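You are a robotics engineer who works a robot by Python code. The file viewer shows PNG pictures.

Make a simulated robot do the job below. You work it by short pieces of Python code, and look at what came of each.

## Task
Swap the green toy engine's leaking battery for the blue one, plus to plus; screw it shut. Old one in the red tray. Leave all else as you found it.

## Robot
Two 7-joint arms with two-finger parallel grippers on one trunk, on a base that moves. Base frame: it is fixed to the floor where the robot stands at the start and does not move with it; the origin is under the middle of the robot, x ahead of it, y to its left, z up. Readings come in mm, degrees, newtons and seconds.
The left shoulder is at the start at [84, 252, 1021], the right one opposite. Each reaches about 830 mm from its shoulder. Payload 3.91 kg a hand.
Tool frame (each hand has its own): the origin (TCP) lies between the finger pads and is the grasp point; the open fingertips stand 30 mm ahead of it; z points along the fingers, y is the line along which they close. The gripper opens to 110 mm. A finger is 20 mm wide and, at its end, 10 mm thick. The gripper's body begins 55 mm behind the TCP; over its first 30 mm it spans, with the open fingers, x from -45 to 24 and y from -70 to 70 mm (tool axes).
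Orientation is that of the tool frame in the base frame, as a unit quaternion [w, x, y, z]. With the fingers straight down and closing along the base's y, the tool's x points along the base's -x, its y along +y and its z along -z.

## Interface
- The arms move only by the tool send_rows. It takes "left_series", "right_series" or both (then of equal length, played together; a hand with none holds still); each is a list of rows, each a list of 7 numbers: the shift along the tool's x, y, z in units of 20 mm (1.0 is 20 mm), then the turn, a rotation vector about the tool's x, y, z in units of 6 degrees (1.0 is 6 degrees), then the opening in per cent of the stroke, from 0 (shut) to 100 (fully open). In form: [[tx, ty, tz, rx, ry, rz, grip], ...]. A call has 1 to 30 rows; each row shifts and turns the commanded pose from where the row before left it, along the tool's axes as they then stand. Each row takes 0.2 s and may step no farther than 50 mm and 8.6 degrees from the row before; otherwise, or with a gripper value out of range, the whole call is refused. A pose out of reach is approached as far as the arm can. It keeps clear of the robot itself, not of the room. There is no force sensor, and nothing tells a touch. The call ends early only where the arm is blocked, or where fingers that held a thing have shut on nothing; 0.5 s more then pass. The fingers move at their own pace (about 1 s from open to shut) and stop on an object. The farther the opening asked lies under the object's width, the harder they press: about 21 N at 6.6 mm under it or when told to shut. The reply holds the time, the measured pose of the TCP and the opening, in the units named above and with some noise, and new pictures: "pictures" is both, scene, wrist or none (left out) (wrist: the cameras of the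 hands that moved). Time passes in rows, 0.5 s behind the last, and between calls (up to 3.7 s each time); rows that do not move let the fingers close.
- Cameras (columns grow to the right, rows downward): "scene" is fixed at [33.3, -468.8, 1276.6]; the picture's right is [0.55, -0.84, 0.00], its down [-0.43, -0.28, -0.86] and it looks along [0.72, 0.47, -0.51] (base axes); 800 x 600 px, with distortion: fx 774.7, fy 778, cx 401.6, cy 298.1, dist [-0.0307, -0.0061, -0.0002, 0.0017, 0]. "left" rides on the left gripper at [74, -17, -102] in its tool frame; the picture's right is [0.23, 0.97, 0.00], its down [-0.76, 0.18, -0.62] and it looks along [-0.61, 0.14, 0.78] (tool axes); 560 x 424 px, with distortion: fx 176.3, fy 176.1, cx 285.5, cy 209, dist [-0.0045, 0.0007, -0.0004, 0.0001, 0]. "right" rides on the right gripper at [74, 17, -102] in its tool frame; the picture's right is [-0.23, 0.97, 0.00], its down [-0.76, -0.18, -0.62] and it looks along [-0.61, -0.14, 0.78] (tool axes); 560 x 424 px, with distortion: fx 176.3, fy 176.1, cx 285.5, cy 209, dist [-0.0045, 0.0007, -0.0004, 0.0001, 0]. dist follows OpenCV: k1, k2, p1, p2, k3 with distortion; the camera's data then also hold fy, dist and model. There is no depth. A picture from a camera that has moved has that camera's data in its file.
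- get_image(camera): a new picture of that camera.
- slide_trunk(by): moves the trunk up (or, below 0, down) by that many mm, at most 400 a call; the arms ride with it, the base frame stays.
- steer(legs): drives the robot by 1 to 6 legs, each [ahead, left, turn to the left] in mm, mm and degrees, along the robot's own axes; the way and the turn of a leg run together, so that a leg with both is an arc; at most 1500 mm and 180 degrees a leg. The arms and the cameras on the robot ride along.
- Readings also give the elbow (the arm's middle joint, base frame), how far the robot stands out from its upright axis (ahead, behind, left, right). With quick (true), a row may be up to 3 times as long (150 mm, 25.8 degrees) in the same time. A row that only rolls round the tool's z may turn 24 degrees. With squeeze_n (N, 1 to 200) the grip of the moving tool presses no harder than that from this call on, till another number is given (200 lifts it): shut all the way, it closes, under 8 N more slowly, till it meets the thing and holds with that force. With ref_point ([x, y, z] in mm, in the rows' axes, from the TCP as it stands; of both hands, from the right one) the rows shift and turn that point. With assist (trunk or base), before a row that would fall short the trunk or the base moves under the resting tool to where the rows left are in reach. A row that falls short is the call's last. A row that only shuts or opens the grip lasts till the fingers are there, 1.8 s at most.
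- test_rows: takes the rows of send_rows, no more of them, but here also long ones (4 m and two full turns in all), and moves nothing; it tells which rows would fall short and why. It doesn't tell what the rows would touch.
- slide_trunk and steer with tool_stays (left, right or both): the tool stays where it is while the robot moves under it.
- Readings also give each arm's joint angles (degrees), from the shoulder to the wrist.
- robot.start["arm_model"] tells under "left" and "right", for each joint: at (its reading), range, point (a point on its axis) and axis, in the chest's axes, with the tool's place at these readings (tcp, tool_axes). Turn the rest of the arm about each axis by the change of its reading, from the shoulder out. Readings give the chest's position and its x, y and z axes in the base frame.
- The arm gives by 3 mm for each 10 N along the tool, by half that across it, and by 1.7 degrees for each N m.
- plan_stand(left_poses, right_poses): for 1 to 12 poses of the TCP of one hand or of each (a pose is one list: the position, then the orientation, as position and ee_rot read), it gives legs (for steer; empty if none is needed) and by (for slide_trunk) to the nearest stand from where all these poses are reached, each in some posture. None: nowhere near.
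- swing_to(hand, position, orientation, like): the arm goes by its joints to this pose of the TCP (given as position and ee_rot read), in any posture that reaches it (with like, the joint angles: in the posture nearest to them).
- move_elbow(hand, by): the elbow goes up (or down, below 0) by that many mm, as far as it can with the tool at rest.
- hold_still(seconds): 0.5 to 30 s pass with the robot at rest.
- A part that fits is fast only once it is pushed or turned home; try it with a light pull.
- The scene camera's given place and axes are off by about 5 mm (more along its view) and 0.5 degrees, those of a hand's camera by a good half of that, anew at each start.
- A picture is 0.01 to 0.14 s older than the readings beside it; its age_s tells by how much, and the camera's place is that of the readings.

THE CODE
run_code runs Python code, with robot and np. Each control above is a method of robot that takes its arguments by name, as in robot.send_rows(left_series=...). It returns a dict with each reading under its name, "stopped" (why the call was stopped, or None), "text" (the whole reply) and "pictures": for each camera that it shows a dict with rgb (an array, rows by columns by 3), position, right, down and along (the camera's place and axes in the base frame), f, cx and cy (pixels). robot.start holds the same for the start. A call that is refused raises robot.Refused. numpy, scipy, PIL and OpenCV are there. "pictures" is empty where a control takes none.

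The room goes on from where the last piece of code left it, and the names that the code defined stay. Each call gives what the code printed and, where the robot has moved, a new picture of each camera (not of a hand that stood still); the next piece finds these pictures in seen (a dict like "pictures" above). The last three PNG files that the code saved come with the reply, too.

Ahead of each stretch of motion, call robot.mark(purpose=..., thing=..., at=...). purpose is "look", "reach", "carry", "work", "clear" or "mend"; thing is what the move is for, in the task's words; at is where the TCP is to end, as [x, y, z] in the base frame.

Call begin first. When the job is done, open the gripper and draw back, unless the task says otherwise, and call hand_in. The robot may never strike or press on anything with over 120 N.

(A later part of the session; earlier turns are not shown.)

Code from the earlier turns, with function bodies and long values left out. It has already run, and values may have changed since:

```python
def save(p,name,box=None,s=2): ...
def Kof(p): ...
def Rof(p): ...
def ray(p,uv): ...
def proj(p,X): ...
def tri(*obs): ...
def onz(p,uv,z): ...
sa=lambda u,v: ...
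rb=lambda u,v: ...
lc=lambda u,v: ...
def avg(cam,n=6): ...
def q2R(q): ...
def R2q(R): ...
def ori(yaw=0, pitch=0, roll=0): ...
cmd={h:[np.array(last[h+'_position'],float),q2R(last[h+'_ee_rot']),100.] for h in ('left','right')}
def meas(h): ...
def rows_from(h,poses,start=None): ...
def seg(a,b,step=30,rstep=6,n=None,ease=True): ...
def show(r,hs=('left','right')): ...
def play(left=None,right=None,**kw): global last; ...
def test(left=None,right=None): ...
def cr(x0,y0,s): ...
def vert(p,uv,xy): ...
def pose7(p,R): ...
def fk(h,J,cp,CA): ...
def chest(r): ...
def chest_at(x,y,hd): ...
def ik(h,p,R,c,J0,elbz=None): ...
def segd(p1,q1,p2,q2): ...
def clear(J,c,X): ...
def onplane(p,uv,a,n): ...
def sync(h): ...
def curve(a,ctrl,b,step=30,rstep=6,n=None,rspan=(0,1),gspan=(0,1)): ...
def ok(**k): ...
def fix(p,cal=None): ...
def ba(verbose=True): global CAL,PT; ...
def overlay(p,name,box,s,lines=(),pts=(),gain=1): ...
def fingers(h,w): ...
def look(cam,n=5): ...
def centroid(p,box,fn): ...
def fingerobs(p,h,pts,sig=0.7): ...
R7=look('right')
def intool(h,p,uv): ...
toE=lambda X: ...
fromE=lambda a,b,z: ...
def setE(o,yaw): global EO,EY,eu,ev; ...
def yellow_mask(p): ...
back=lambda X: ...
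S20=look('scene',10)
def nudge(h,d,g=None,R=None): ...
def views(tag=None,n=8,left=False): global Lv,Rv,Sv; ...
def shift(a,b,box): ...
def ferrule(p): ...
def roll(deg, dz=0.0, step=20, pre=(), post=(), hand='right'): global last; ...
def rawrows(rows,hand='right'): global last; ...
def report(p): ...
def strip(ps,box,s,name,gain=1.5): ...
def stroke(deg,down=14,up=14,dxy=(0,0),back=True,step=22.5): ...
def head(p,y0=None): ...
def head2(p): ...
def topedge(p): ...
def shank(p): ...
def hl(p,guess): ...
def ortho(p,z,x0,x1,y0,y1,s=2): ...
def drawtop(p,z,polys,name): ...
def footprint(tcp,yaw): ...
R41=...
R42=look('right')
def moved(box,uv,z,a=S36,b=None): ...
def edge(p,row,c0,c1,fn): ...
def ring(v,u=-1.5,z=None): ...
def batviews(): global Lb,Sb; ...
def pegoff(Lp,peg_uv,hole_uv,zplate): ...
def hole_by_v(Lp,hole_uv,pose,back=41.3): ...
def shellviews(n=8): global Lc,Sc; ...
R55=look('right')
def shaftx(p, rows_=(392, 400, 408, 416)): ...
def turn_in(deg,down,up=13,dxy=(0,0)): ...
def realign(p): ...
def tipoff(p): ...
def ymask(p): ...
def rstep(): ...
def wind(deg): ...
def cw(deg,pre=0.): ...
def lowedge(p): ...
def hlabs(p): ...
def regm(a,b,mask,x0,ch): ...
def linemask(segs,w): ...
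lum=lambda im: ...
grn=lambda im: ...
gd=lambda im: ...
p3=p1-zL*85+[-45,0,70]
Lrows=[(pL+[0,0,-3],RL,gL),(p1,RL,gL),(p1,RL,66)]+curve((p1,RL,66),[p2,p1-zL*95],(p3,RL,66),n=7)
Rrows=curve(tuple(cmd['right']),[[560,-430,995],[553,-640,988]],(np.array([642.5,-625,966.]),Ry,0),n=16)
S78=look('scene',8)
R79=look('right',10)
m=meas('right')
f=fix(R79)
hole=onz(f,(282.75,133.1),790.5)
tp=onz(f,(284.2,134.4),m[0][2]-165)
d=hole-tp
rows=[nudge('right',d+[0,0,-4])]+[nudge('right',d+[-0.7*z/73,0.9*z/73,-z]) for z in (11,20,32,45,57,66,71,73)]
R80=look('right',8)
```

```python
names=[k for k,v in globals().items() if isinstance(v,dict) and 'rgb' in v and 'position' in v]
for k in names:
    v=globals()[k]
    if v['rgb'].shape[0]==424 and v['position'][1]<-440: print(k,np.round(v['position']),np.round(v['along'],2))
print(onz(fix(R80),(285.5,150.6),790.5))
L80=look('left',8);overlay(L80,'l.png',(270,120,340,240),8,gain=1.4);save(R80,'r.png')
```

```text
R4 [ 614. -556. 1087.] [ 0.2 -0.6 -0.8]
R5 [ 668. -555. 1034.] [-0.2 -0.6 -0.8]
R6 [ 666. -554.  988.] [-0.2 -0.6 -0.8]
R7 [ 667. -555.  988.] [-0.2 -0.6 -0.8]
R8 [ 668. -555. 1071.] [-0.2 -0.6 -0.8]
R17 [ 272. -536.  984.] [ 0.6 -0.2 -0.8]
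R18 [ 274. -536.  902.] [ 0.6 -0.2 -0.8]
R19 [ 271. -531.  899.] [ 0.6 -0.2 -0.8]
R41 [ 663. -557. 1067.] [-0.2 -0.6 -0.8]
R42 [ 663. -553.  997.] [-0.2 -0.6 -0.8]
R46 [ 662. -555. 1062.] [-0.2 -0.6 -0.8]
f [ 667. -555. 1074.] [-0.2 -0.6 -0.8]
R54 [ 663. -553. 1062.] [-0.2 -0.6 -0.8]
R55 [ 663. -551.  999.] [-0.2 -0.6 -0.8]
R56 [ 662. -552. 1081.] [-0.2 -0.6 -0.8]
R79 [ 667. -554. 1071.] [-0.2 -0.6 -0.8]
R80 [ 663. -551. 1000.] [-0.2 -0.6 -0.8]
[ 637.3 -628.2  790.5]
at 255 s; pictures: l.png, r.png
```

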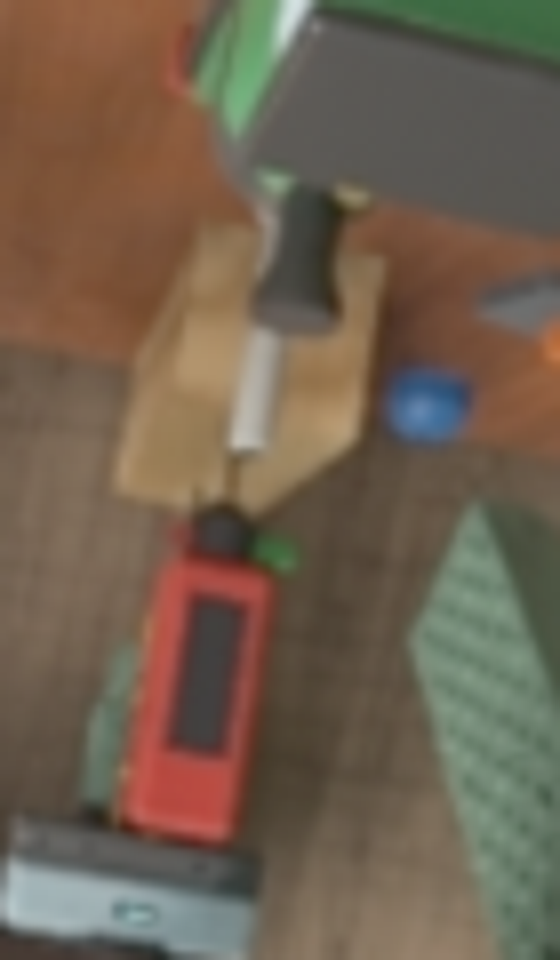

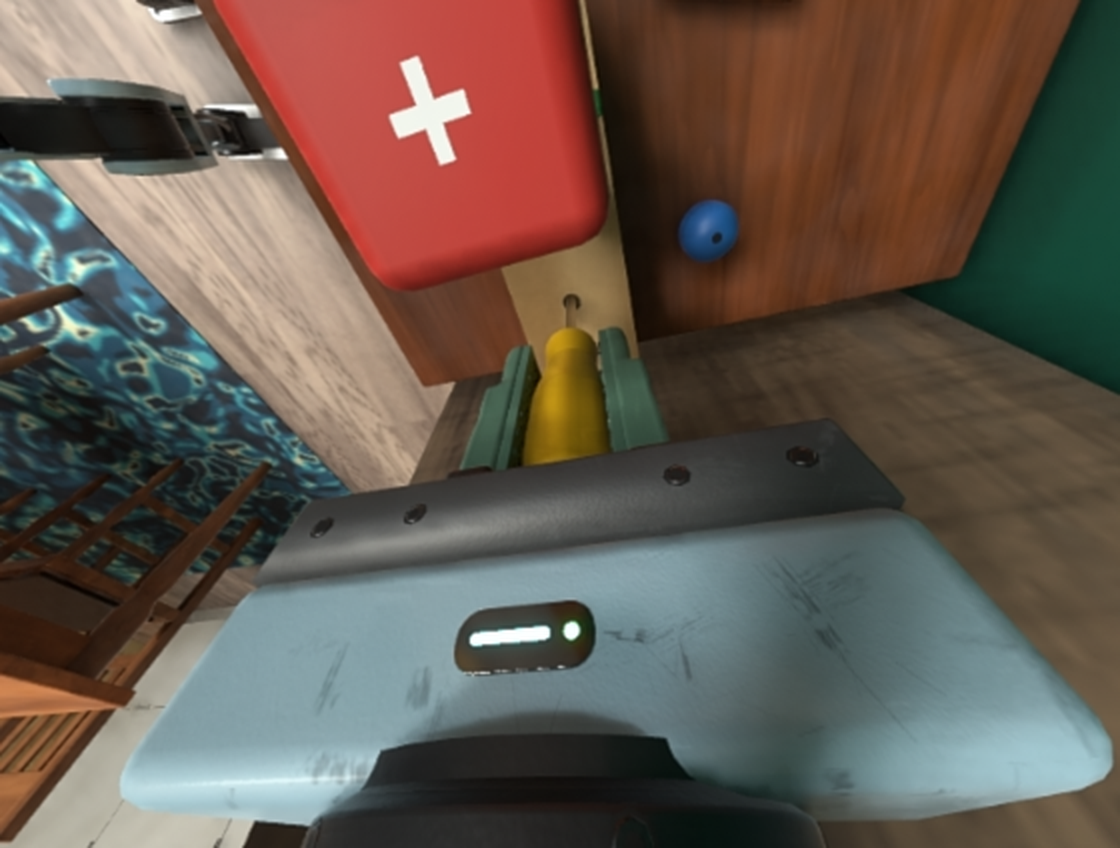

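```python
strip([R7,R42,R55,R80],(250,125,320,235),6,'b.png',1.3)
strip([R55,R80],(80,0,400,240),3,'a.png',1.2)
overlay(R80,'c.png',(272,138,300,170),25,gain=1.2)
```

```text
at 255 s; pictures: b.png, a.png, c.png
```

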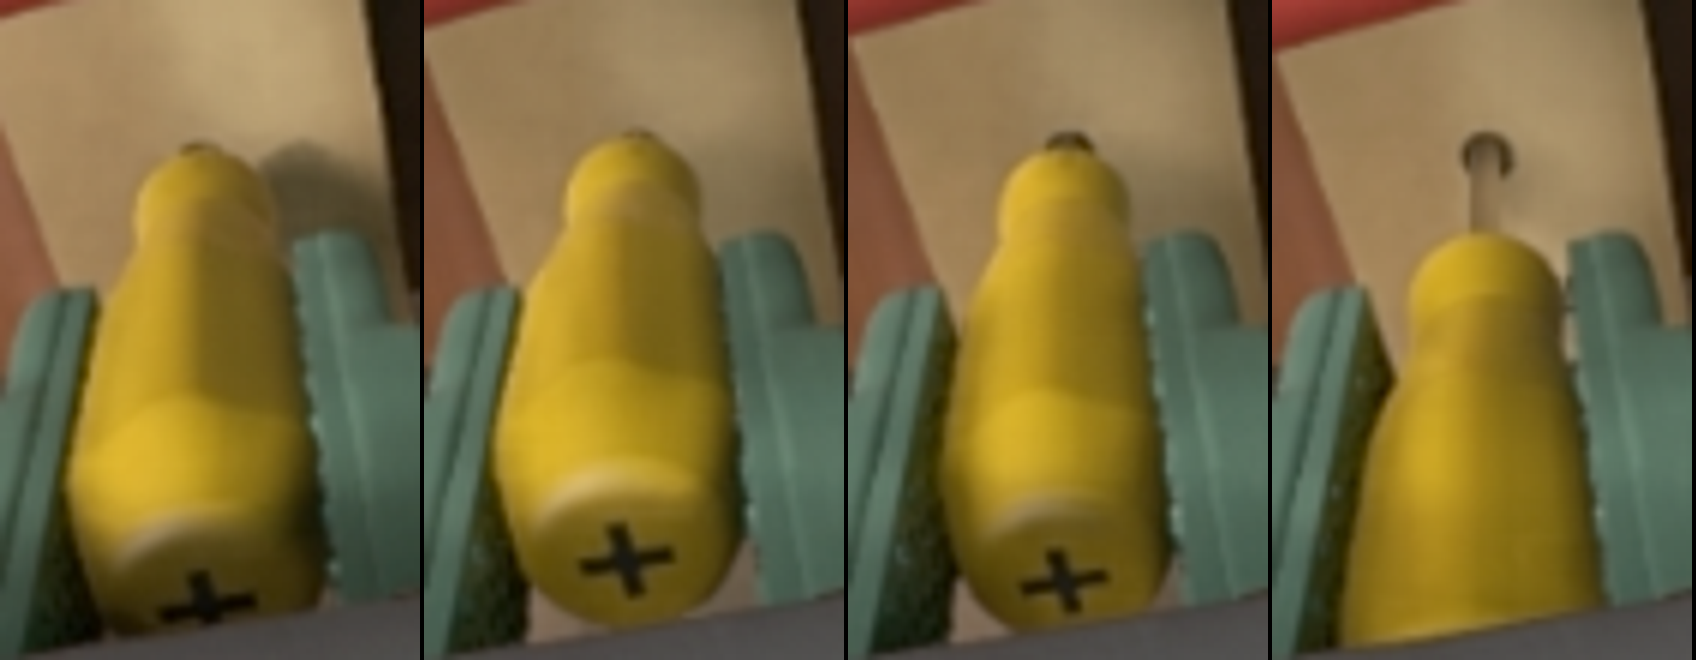

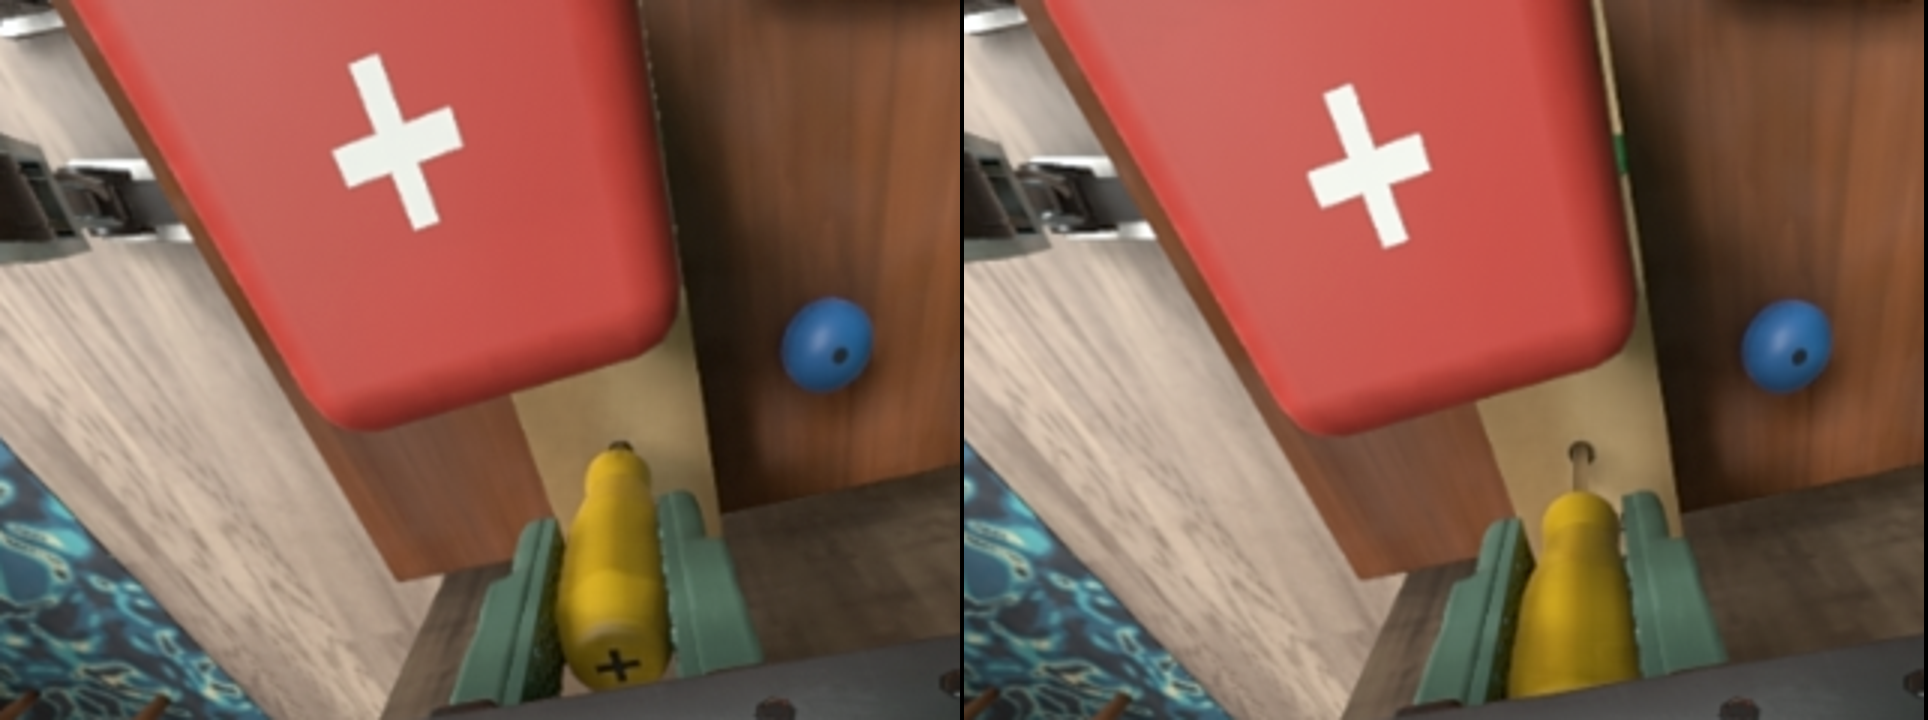

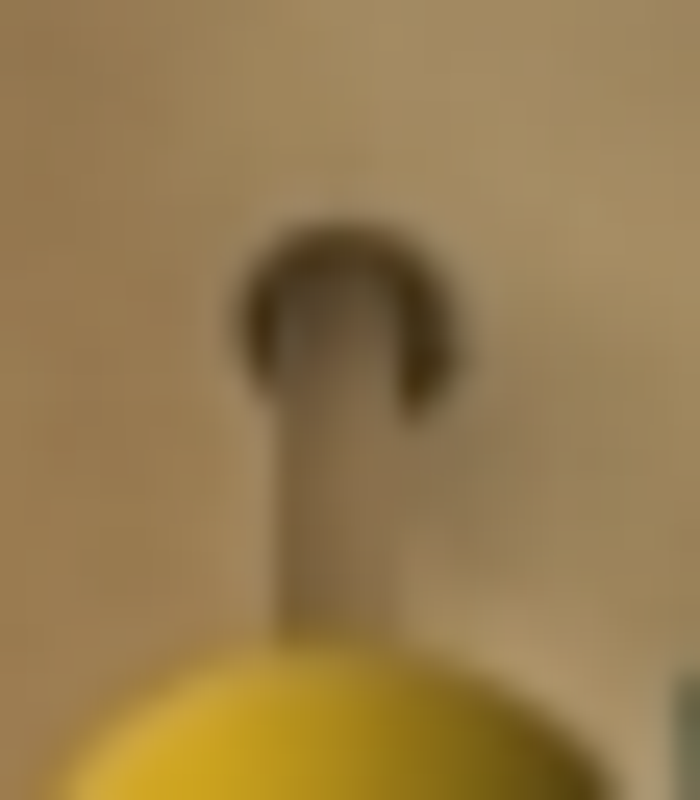

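```python
sync('right');cmd['right'][2]=0
robot.mark(purpose="clear",thing="yellow screwdriver",at=[637,-623,898])
play(right=[nudge('right',[0,0,0],42)])
R81=look('right',8)
strip([R55,R80,R81],(235,115,335,235),5,'b.png',1.3)
```

```text
t 255.8 stopped None
  right [ 637.2 -623.7  897.8] err [ 0.2 -0.3  0. ] rot err [0. 0. 0.] w 45.8 J [128.2, 26.3, -85.9, 59.6, 89.6, -96.7, 114.0] elb [340.3, -686.8, 1050.9]
at 256 s; pictures: scene, right, b.png
```

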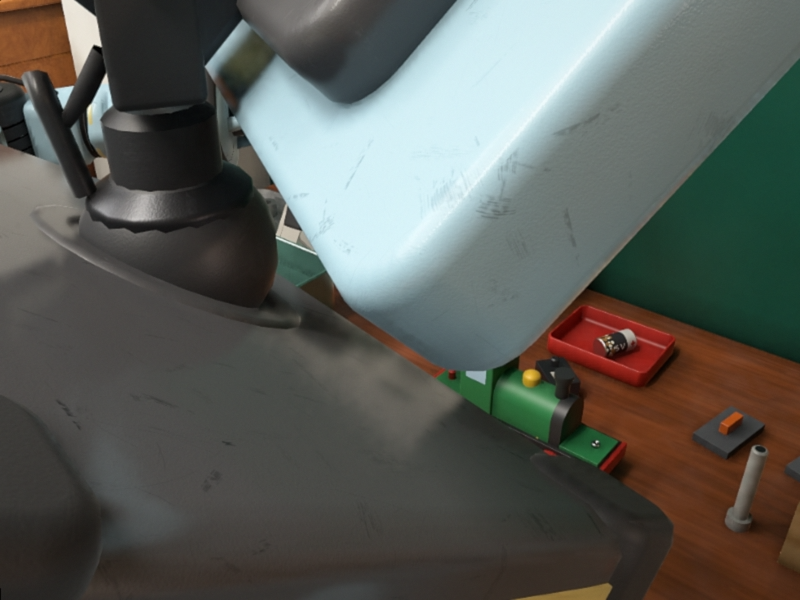

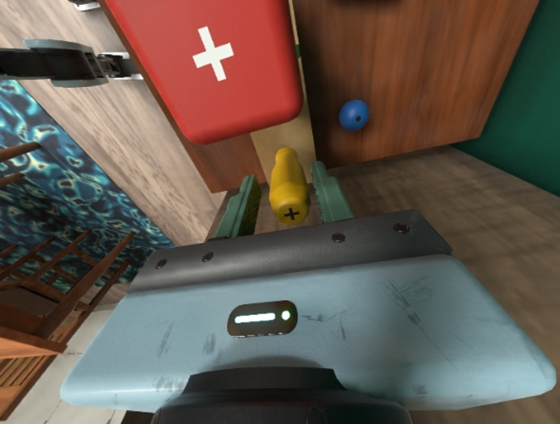

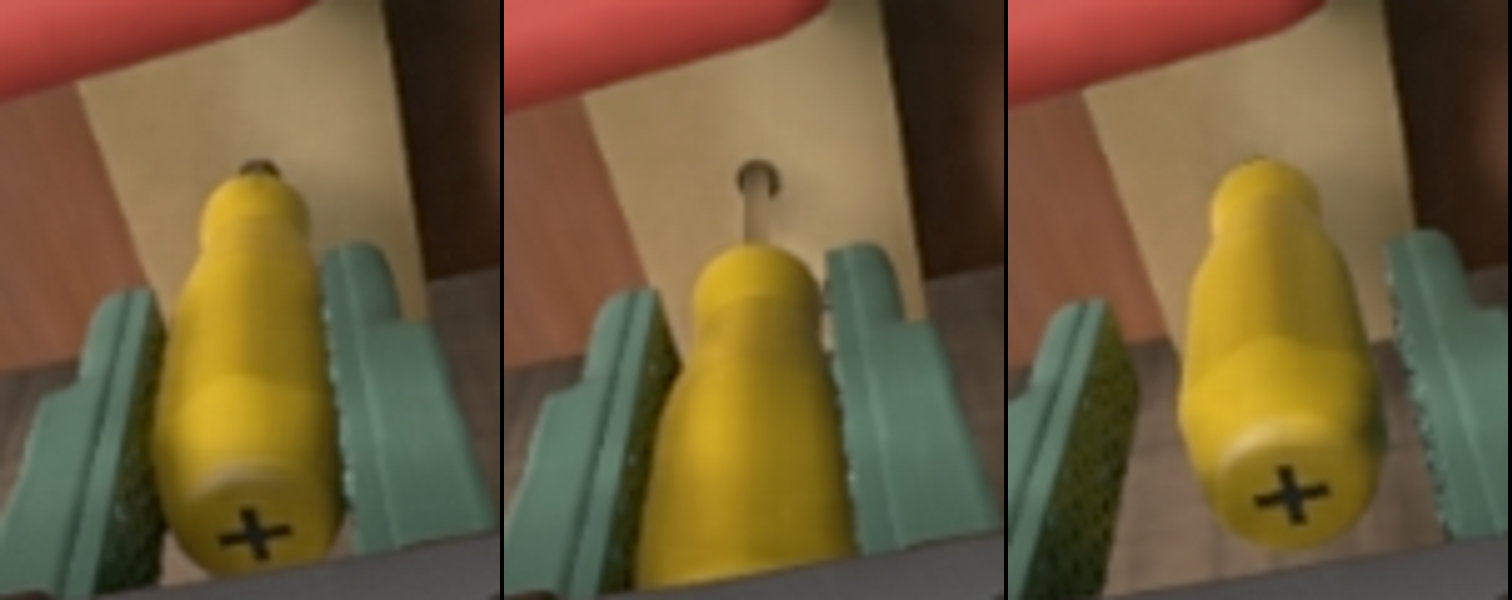

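```python
pR,RR,gR=cmd['right'];pe=np.array([580.,-615,1015])
robot.mark(purpose="clear",thing="yellow screwdriver",at=[580,-615,1015])
rows=curve((pR,RR,gR),[pR+[3,0,70],pR+[3,0,100],pR+[0,0,115]],(pe,RR,gR),n=8)
print(np.round([r[0] for r in rows]))
if ok(right=rows): play(right=rows)
R82=look('right',8);L82=look('left',8);S82=look('scene',12)
save(R82,'r.png');save(L82,'l.png');strip([S20,S82],(430,290,800,580),2,'s.png',1.3)
```

```text
[[ 638. -623.  911.]
 [ 638. -623.  930.]
 [ 639. -623.  952.]
 [ 638. -623.  977.]
 [ 630. -622.  999.]
 [ 611. -620. 1011.]
 [ 593. -617. 1014.]
 [ 580. -615. 1015.]]
every row is in reach
t 257.9 stopped None
  right [ 584.3 -609.9 1014.6] err [ 4.3  5.1 -0.4] rot err [-0.2  0.3  0.6] w 45.8 J [143.8, 32.3, -89.9, 71.6, 101.8, -105.0, 120.9] elb [298.3, -707.3, 1121.2]
at 258 s; pictures: scene, right, r.png, l.png, s.png
```

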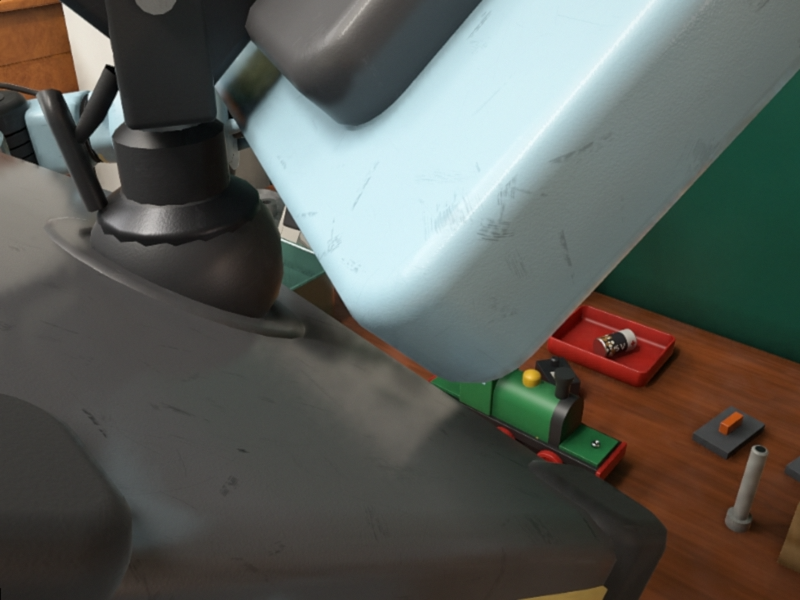

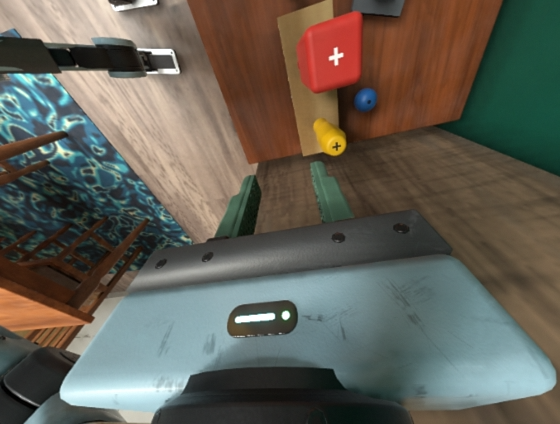

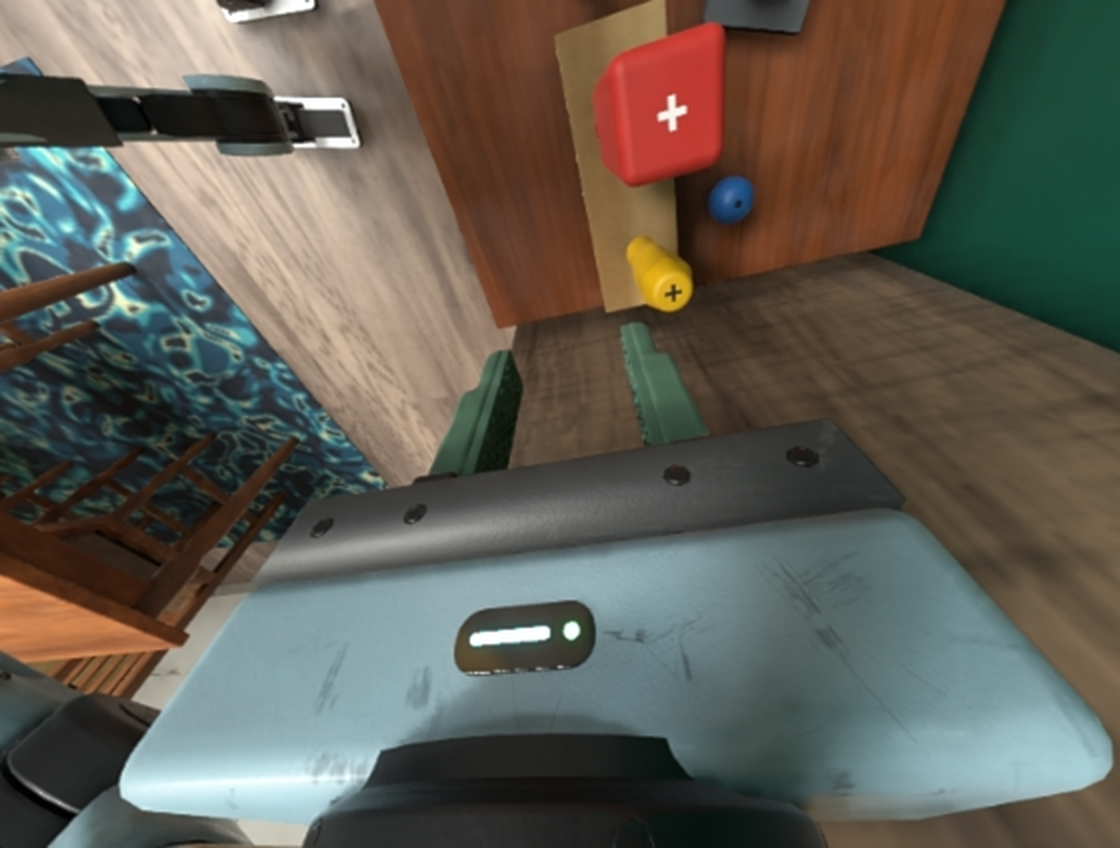

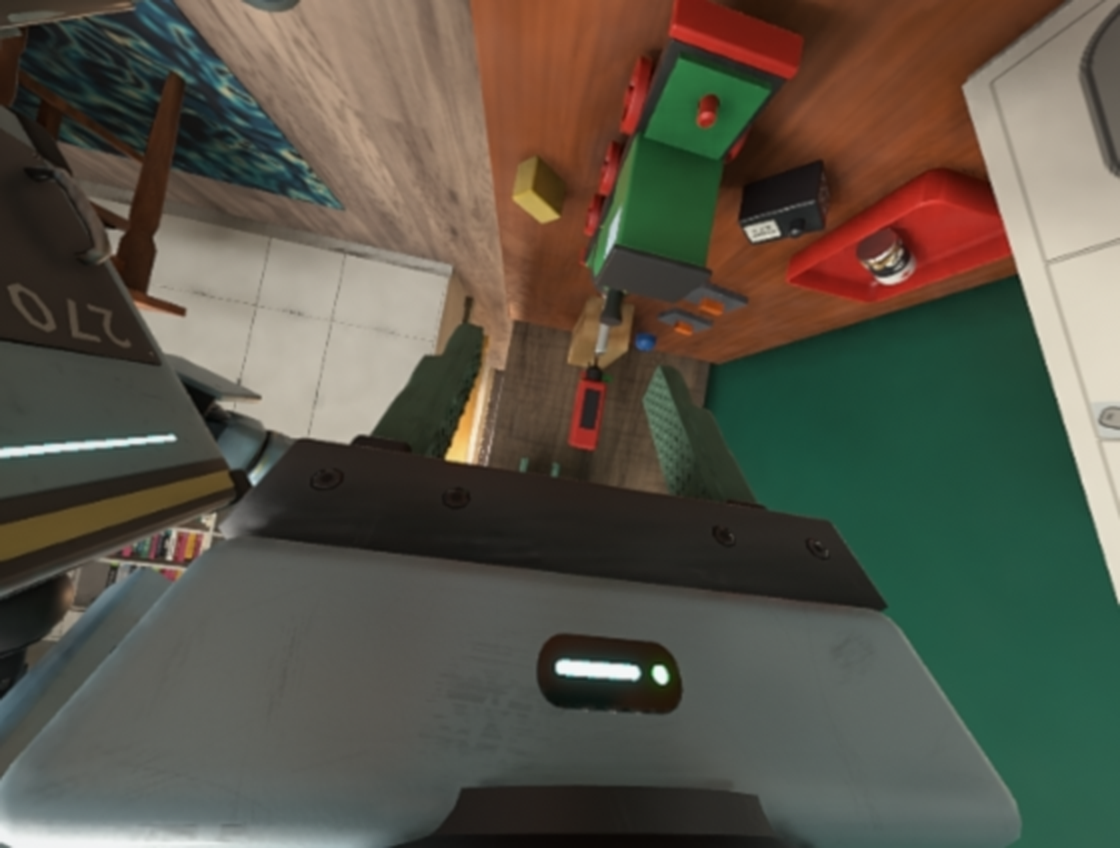

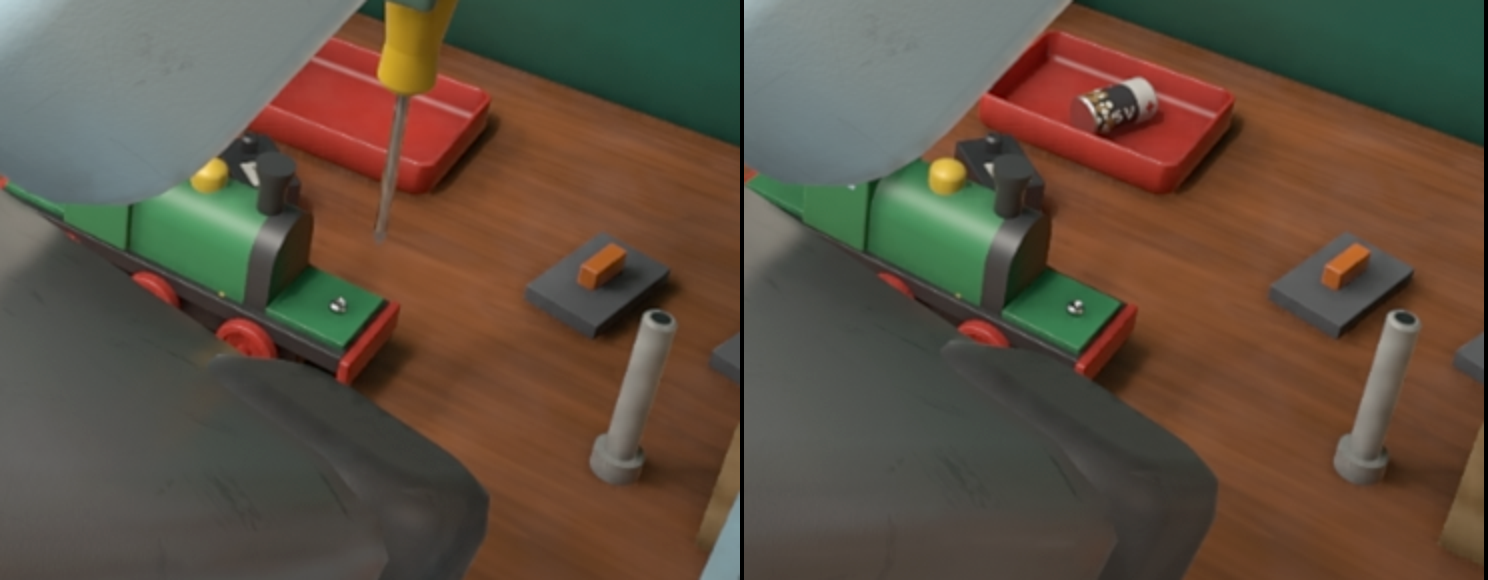

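Request:
hand_in()

```text
Handed in.
```

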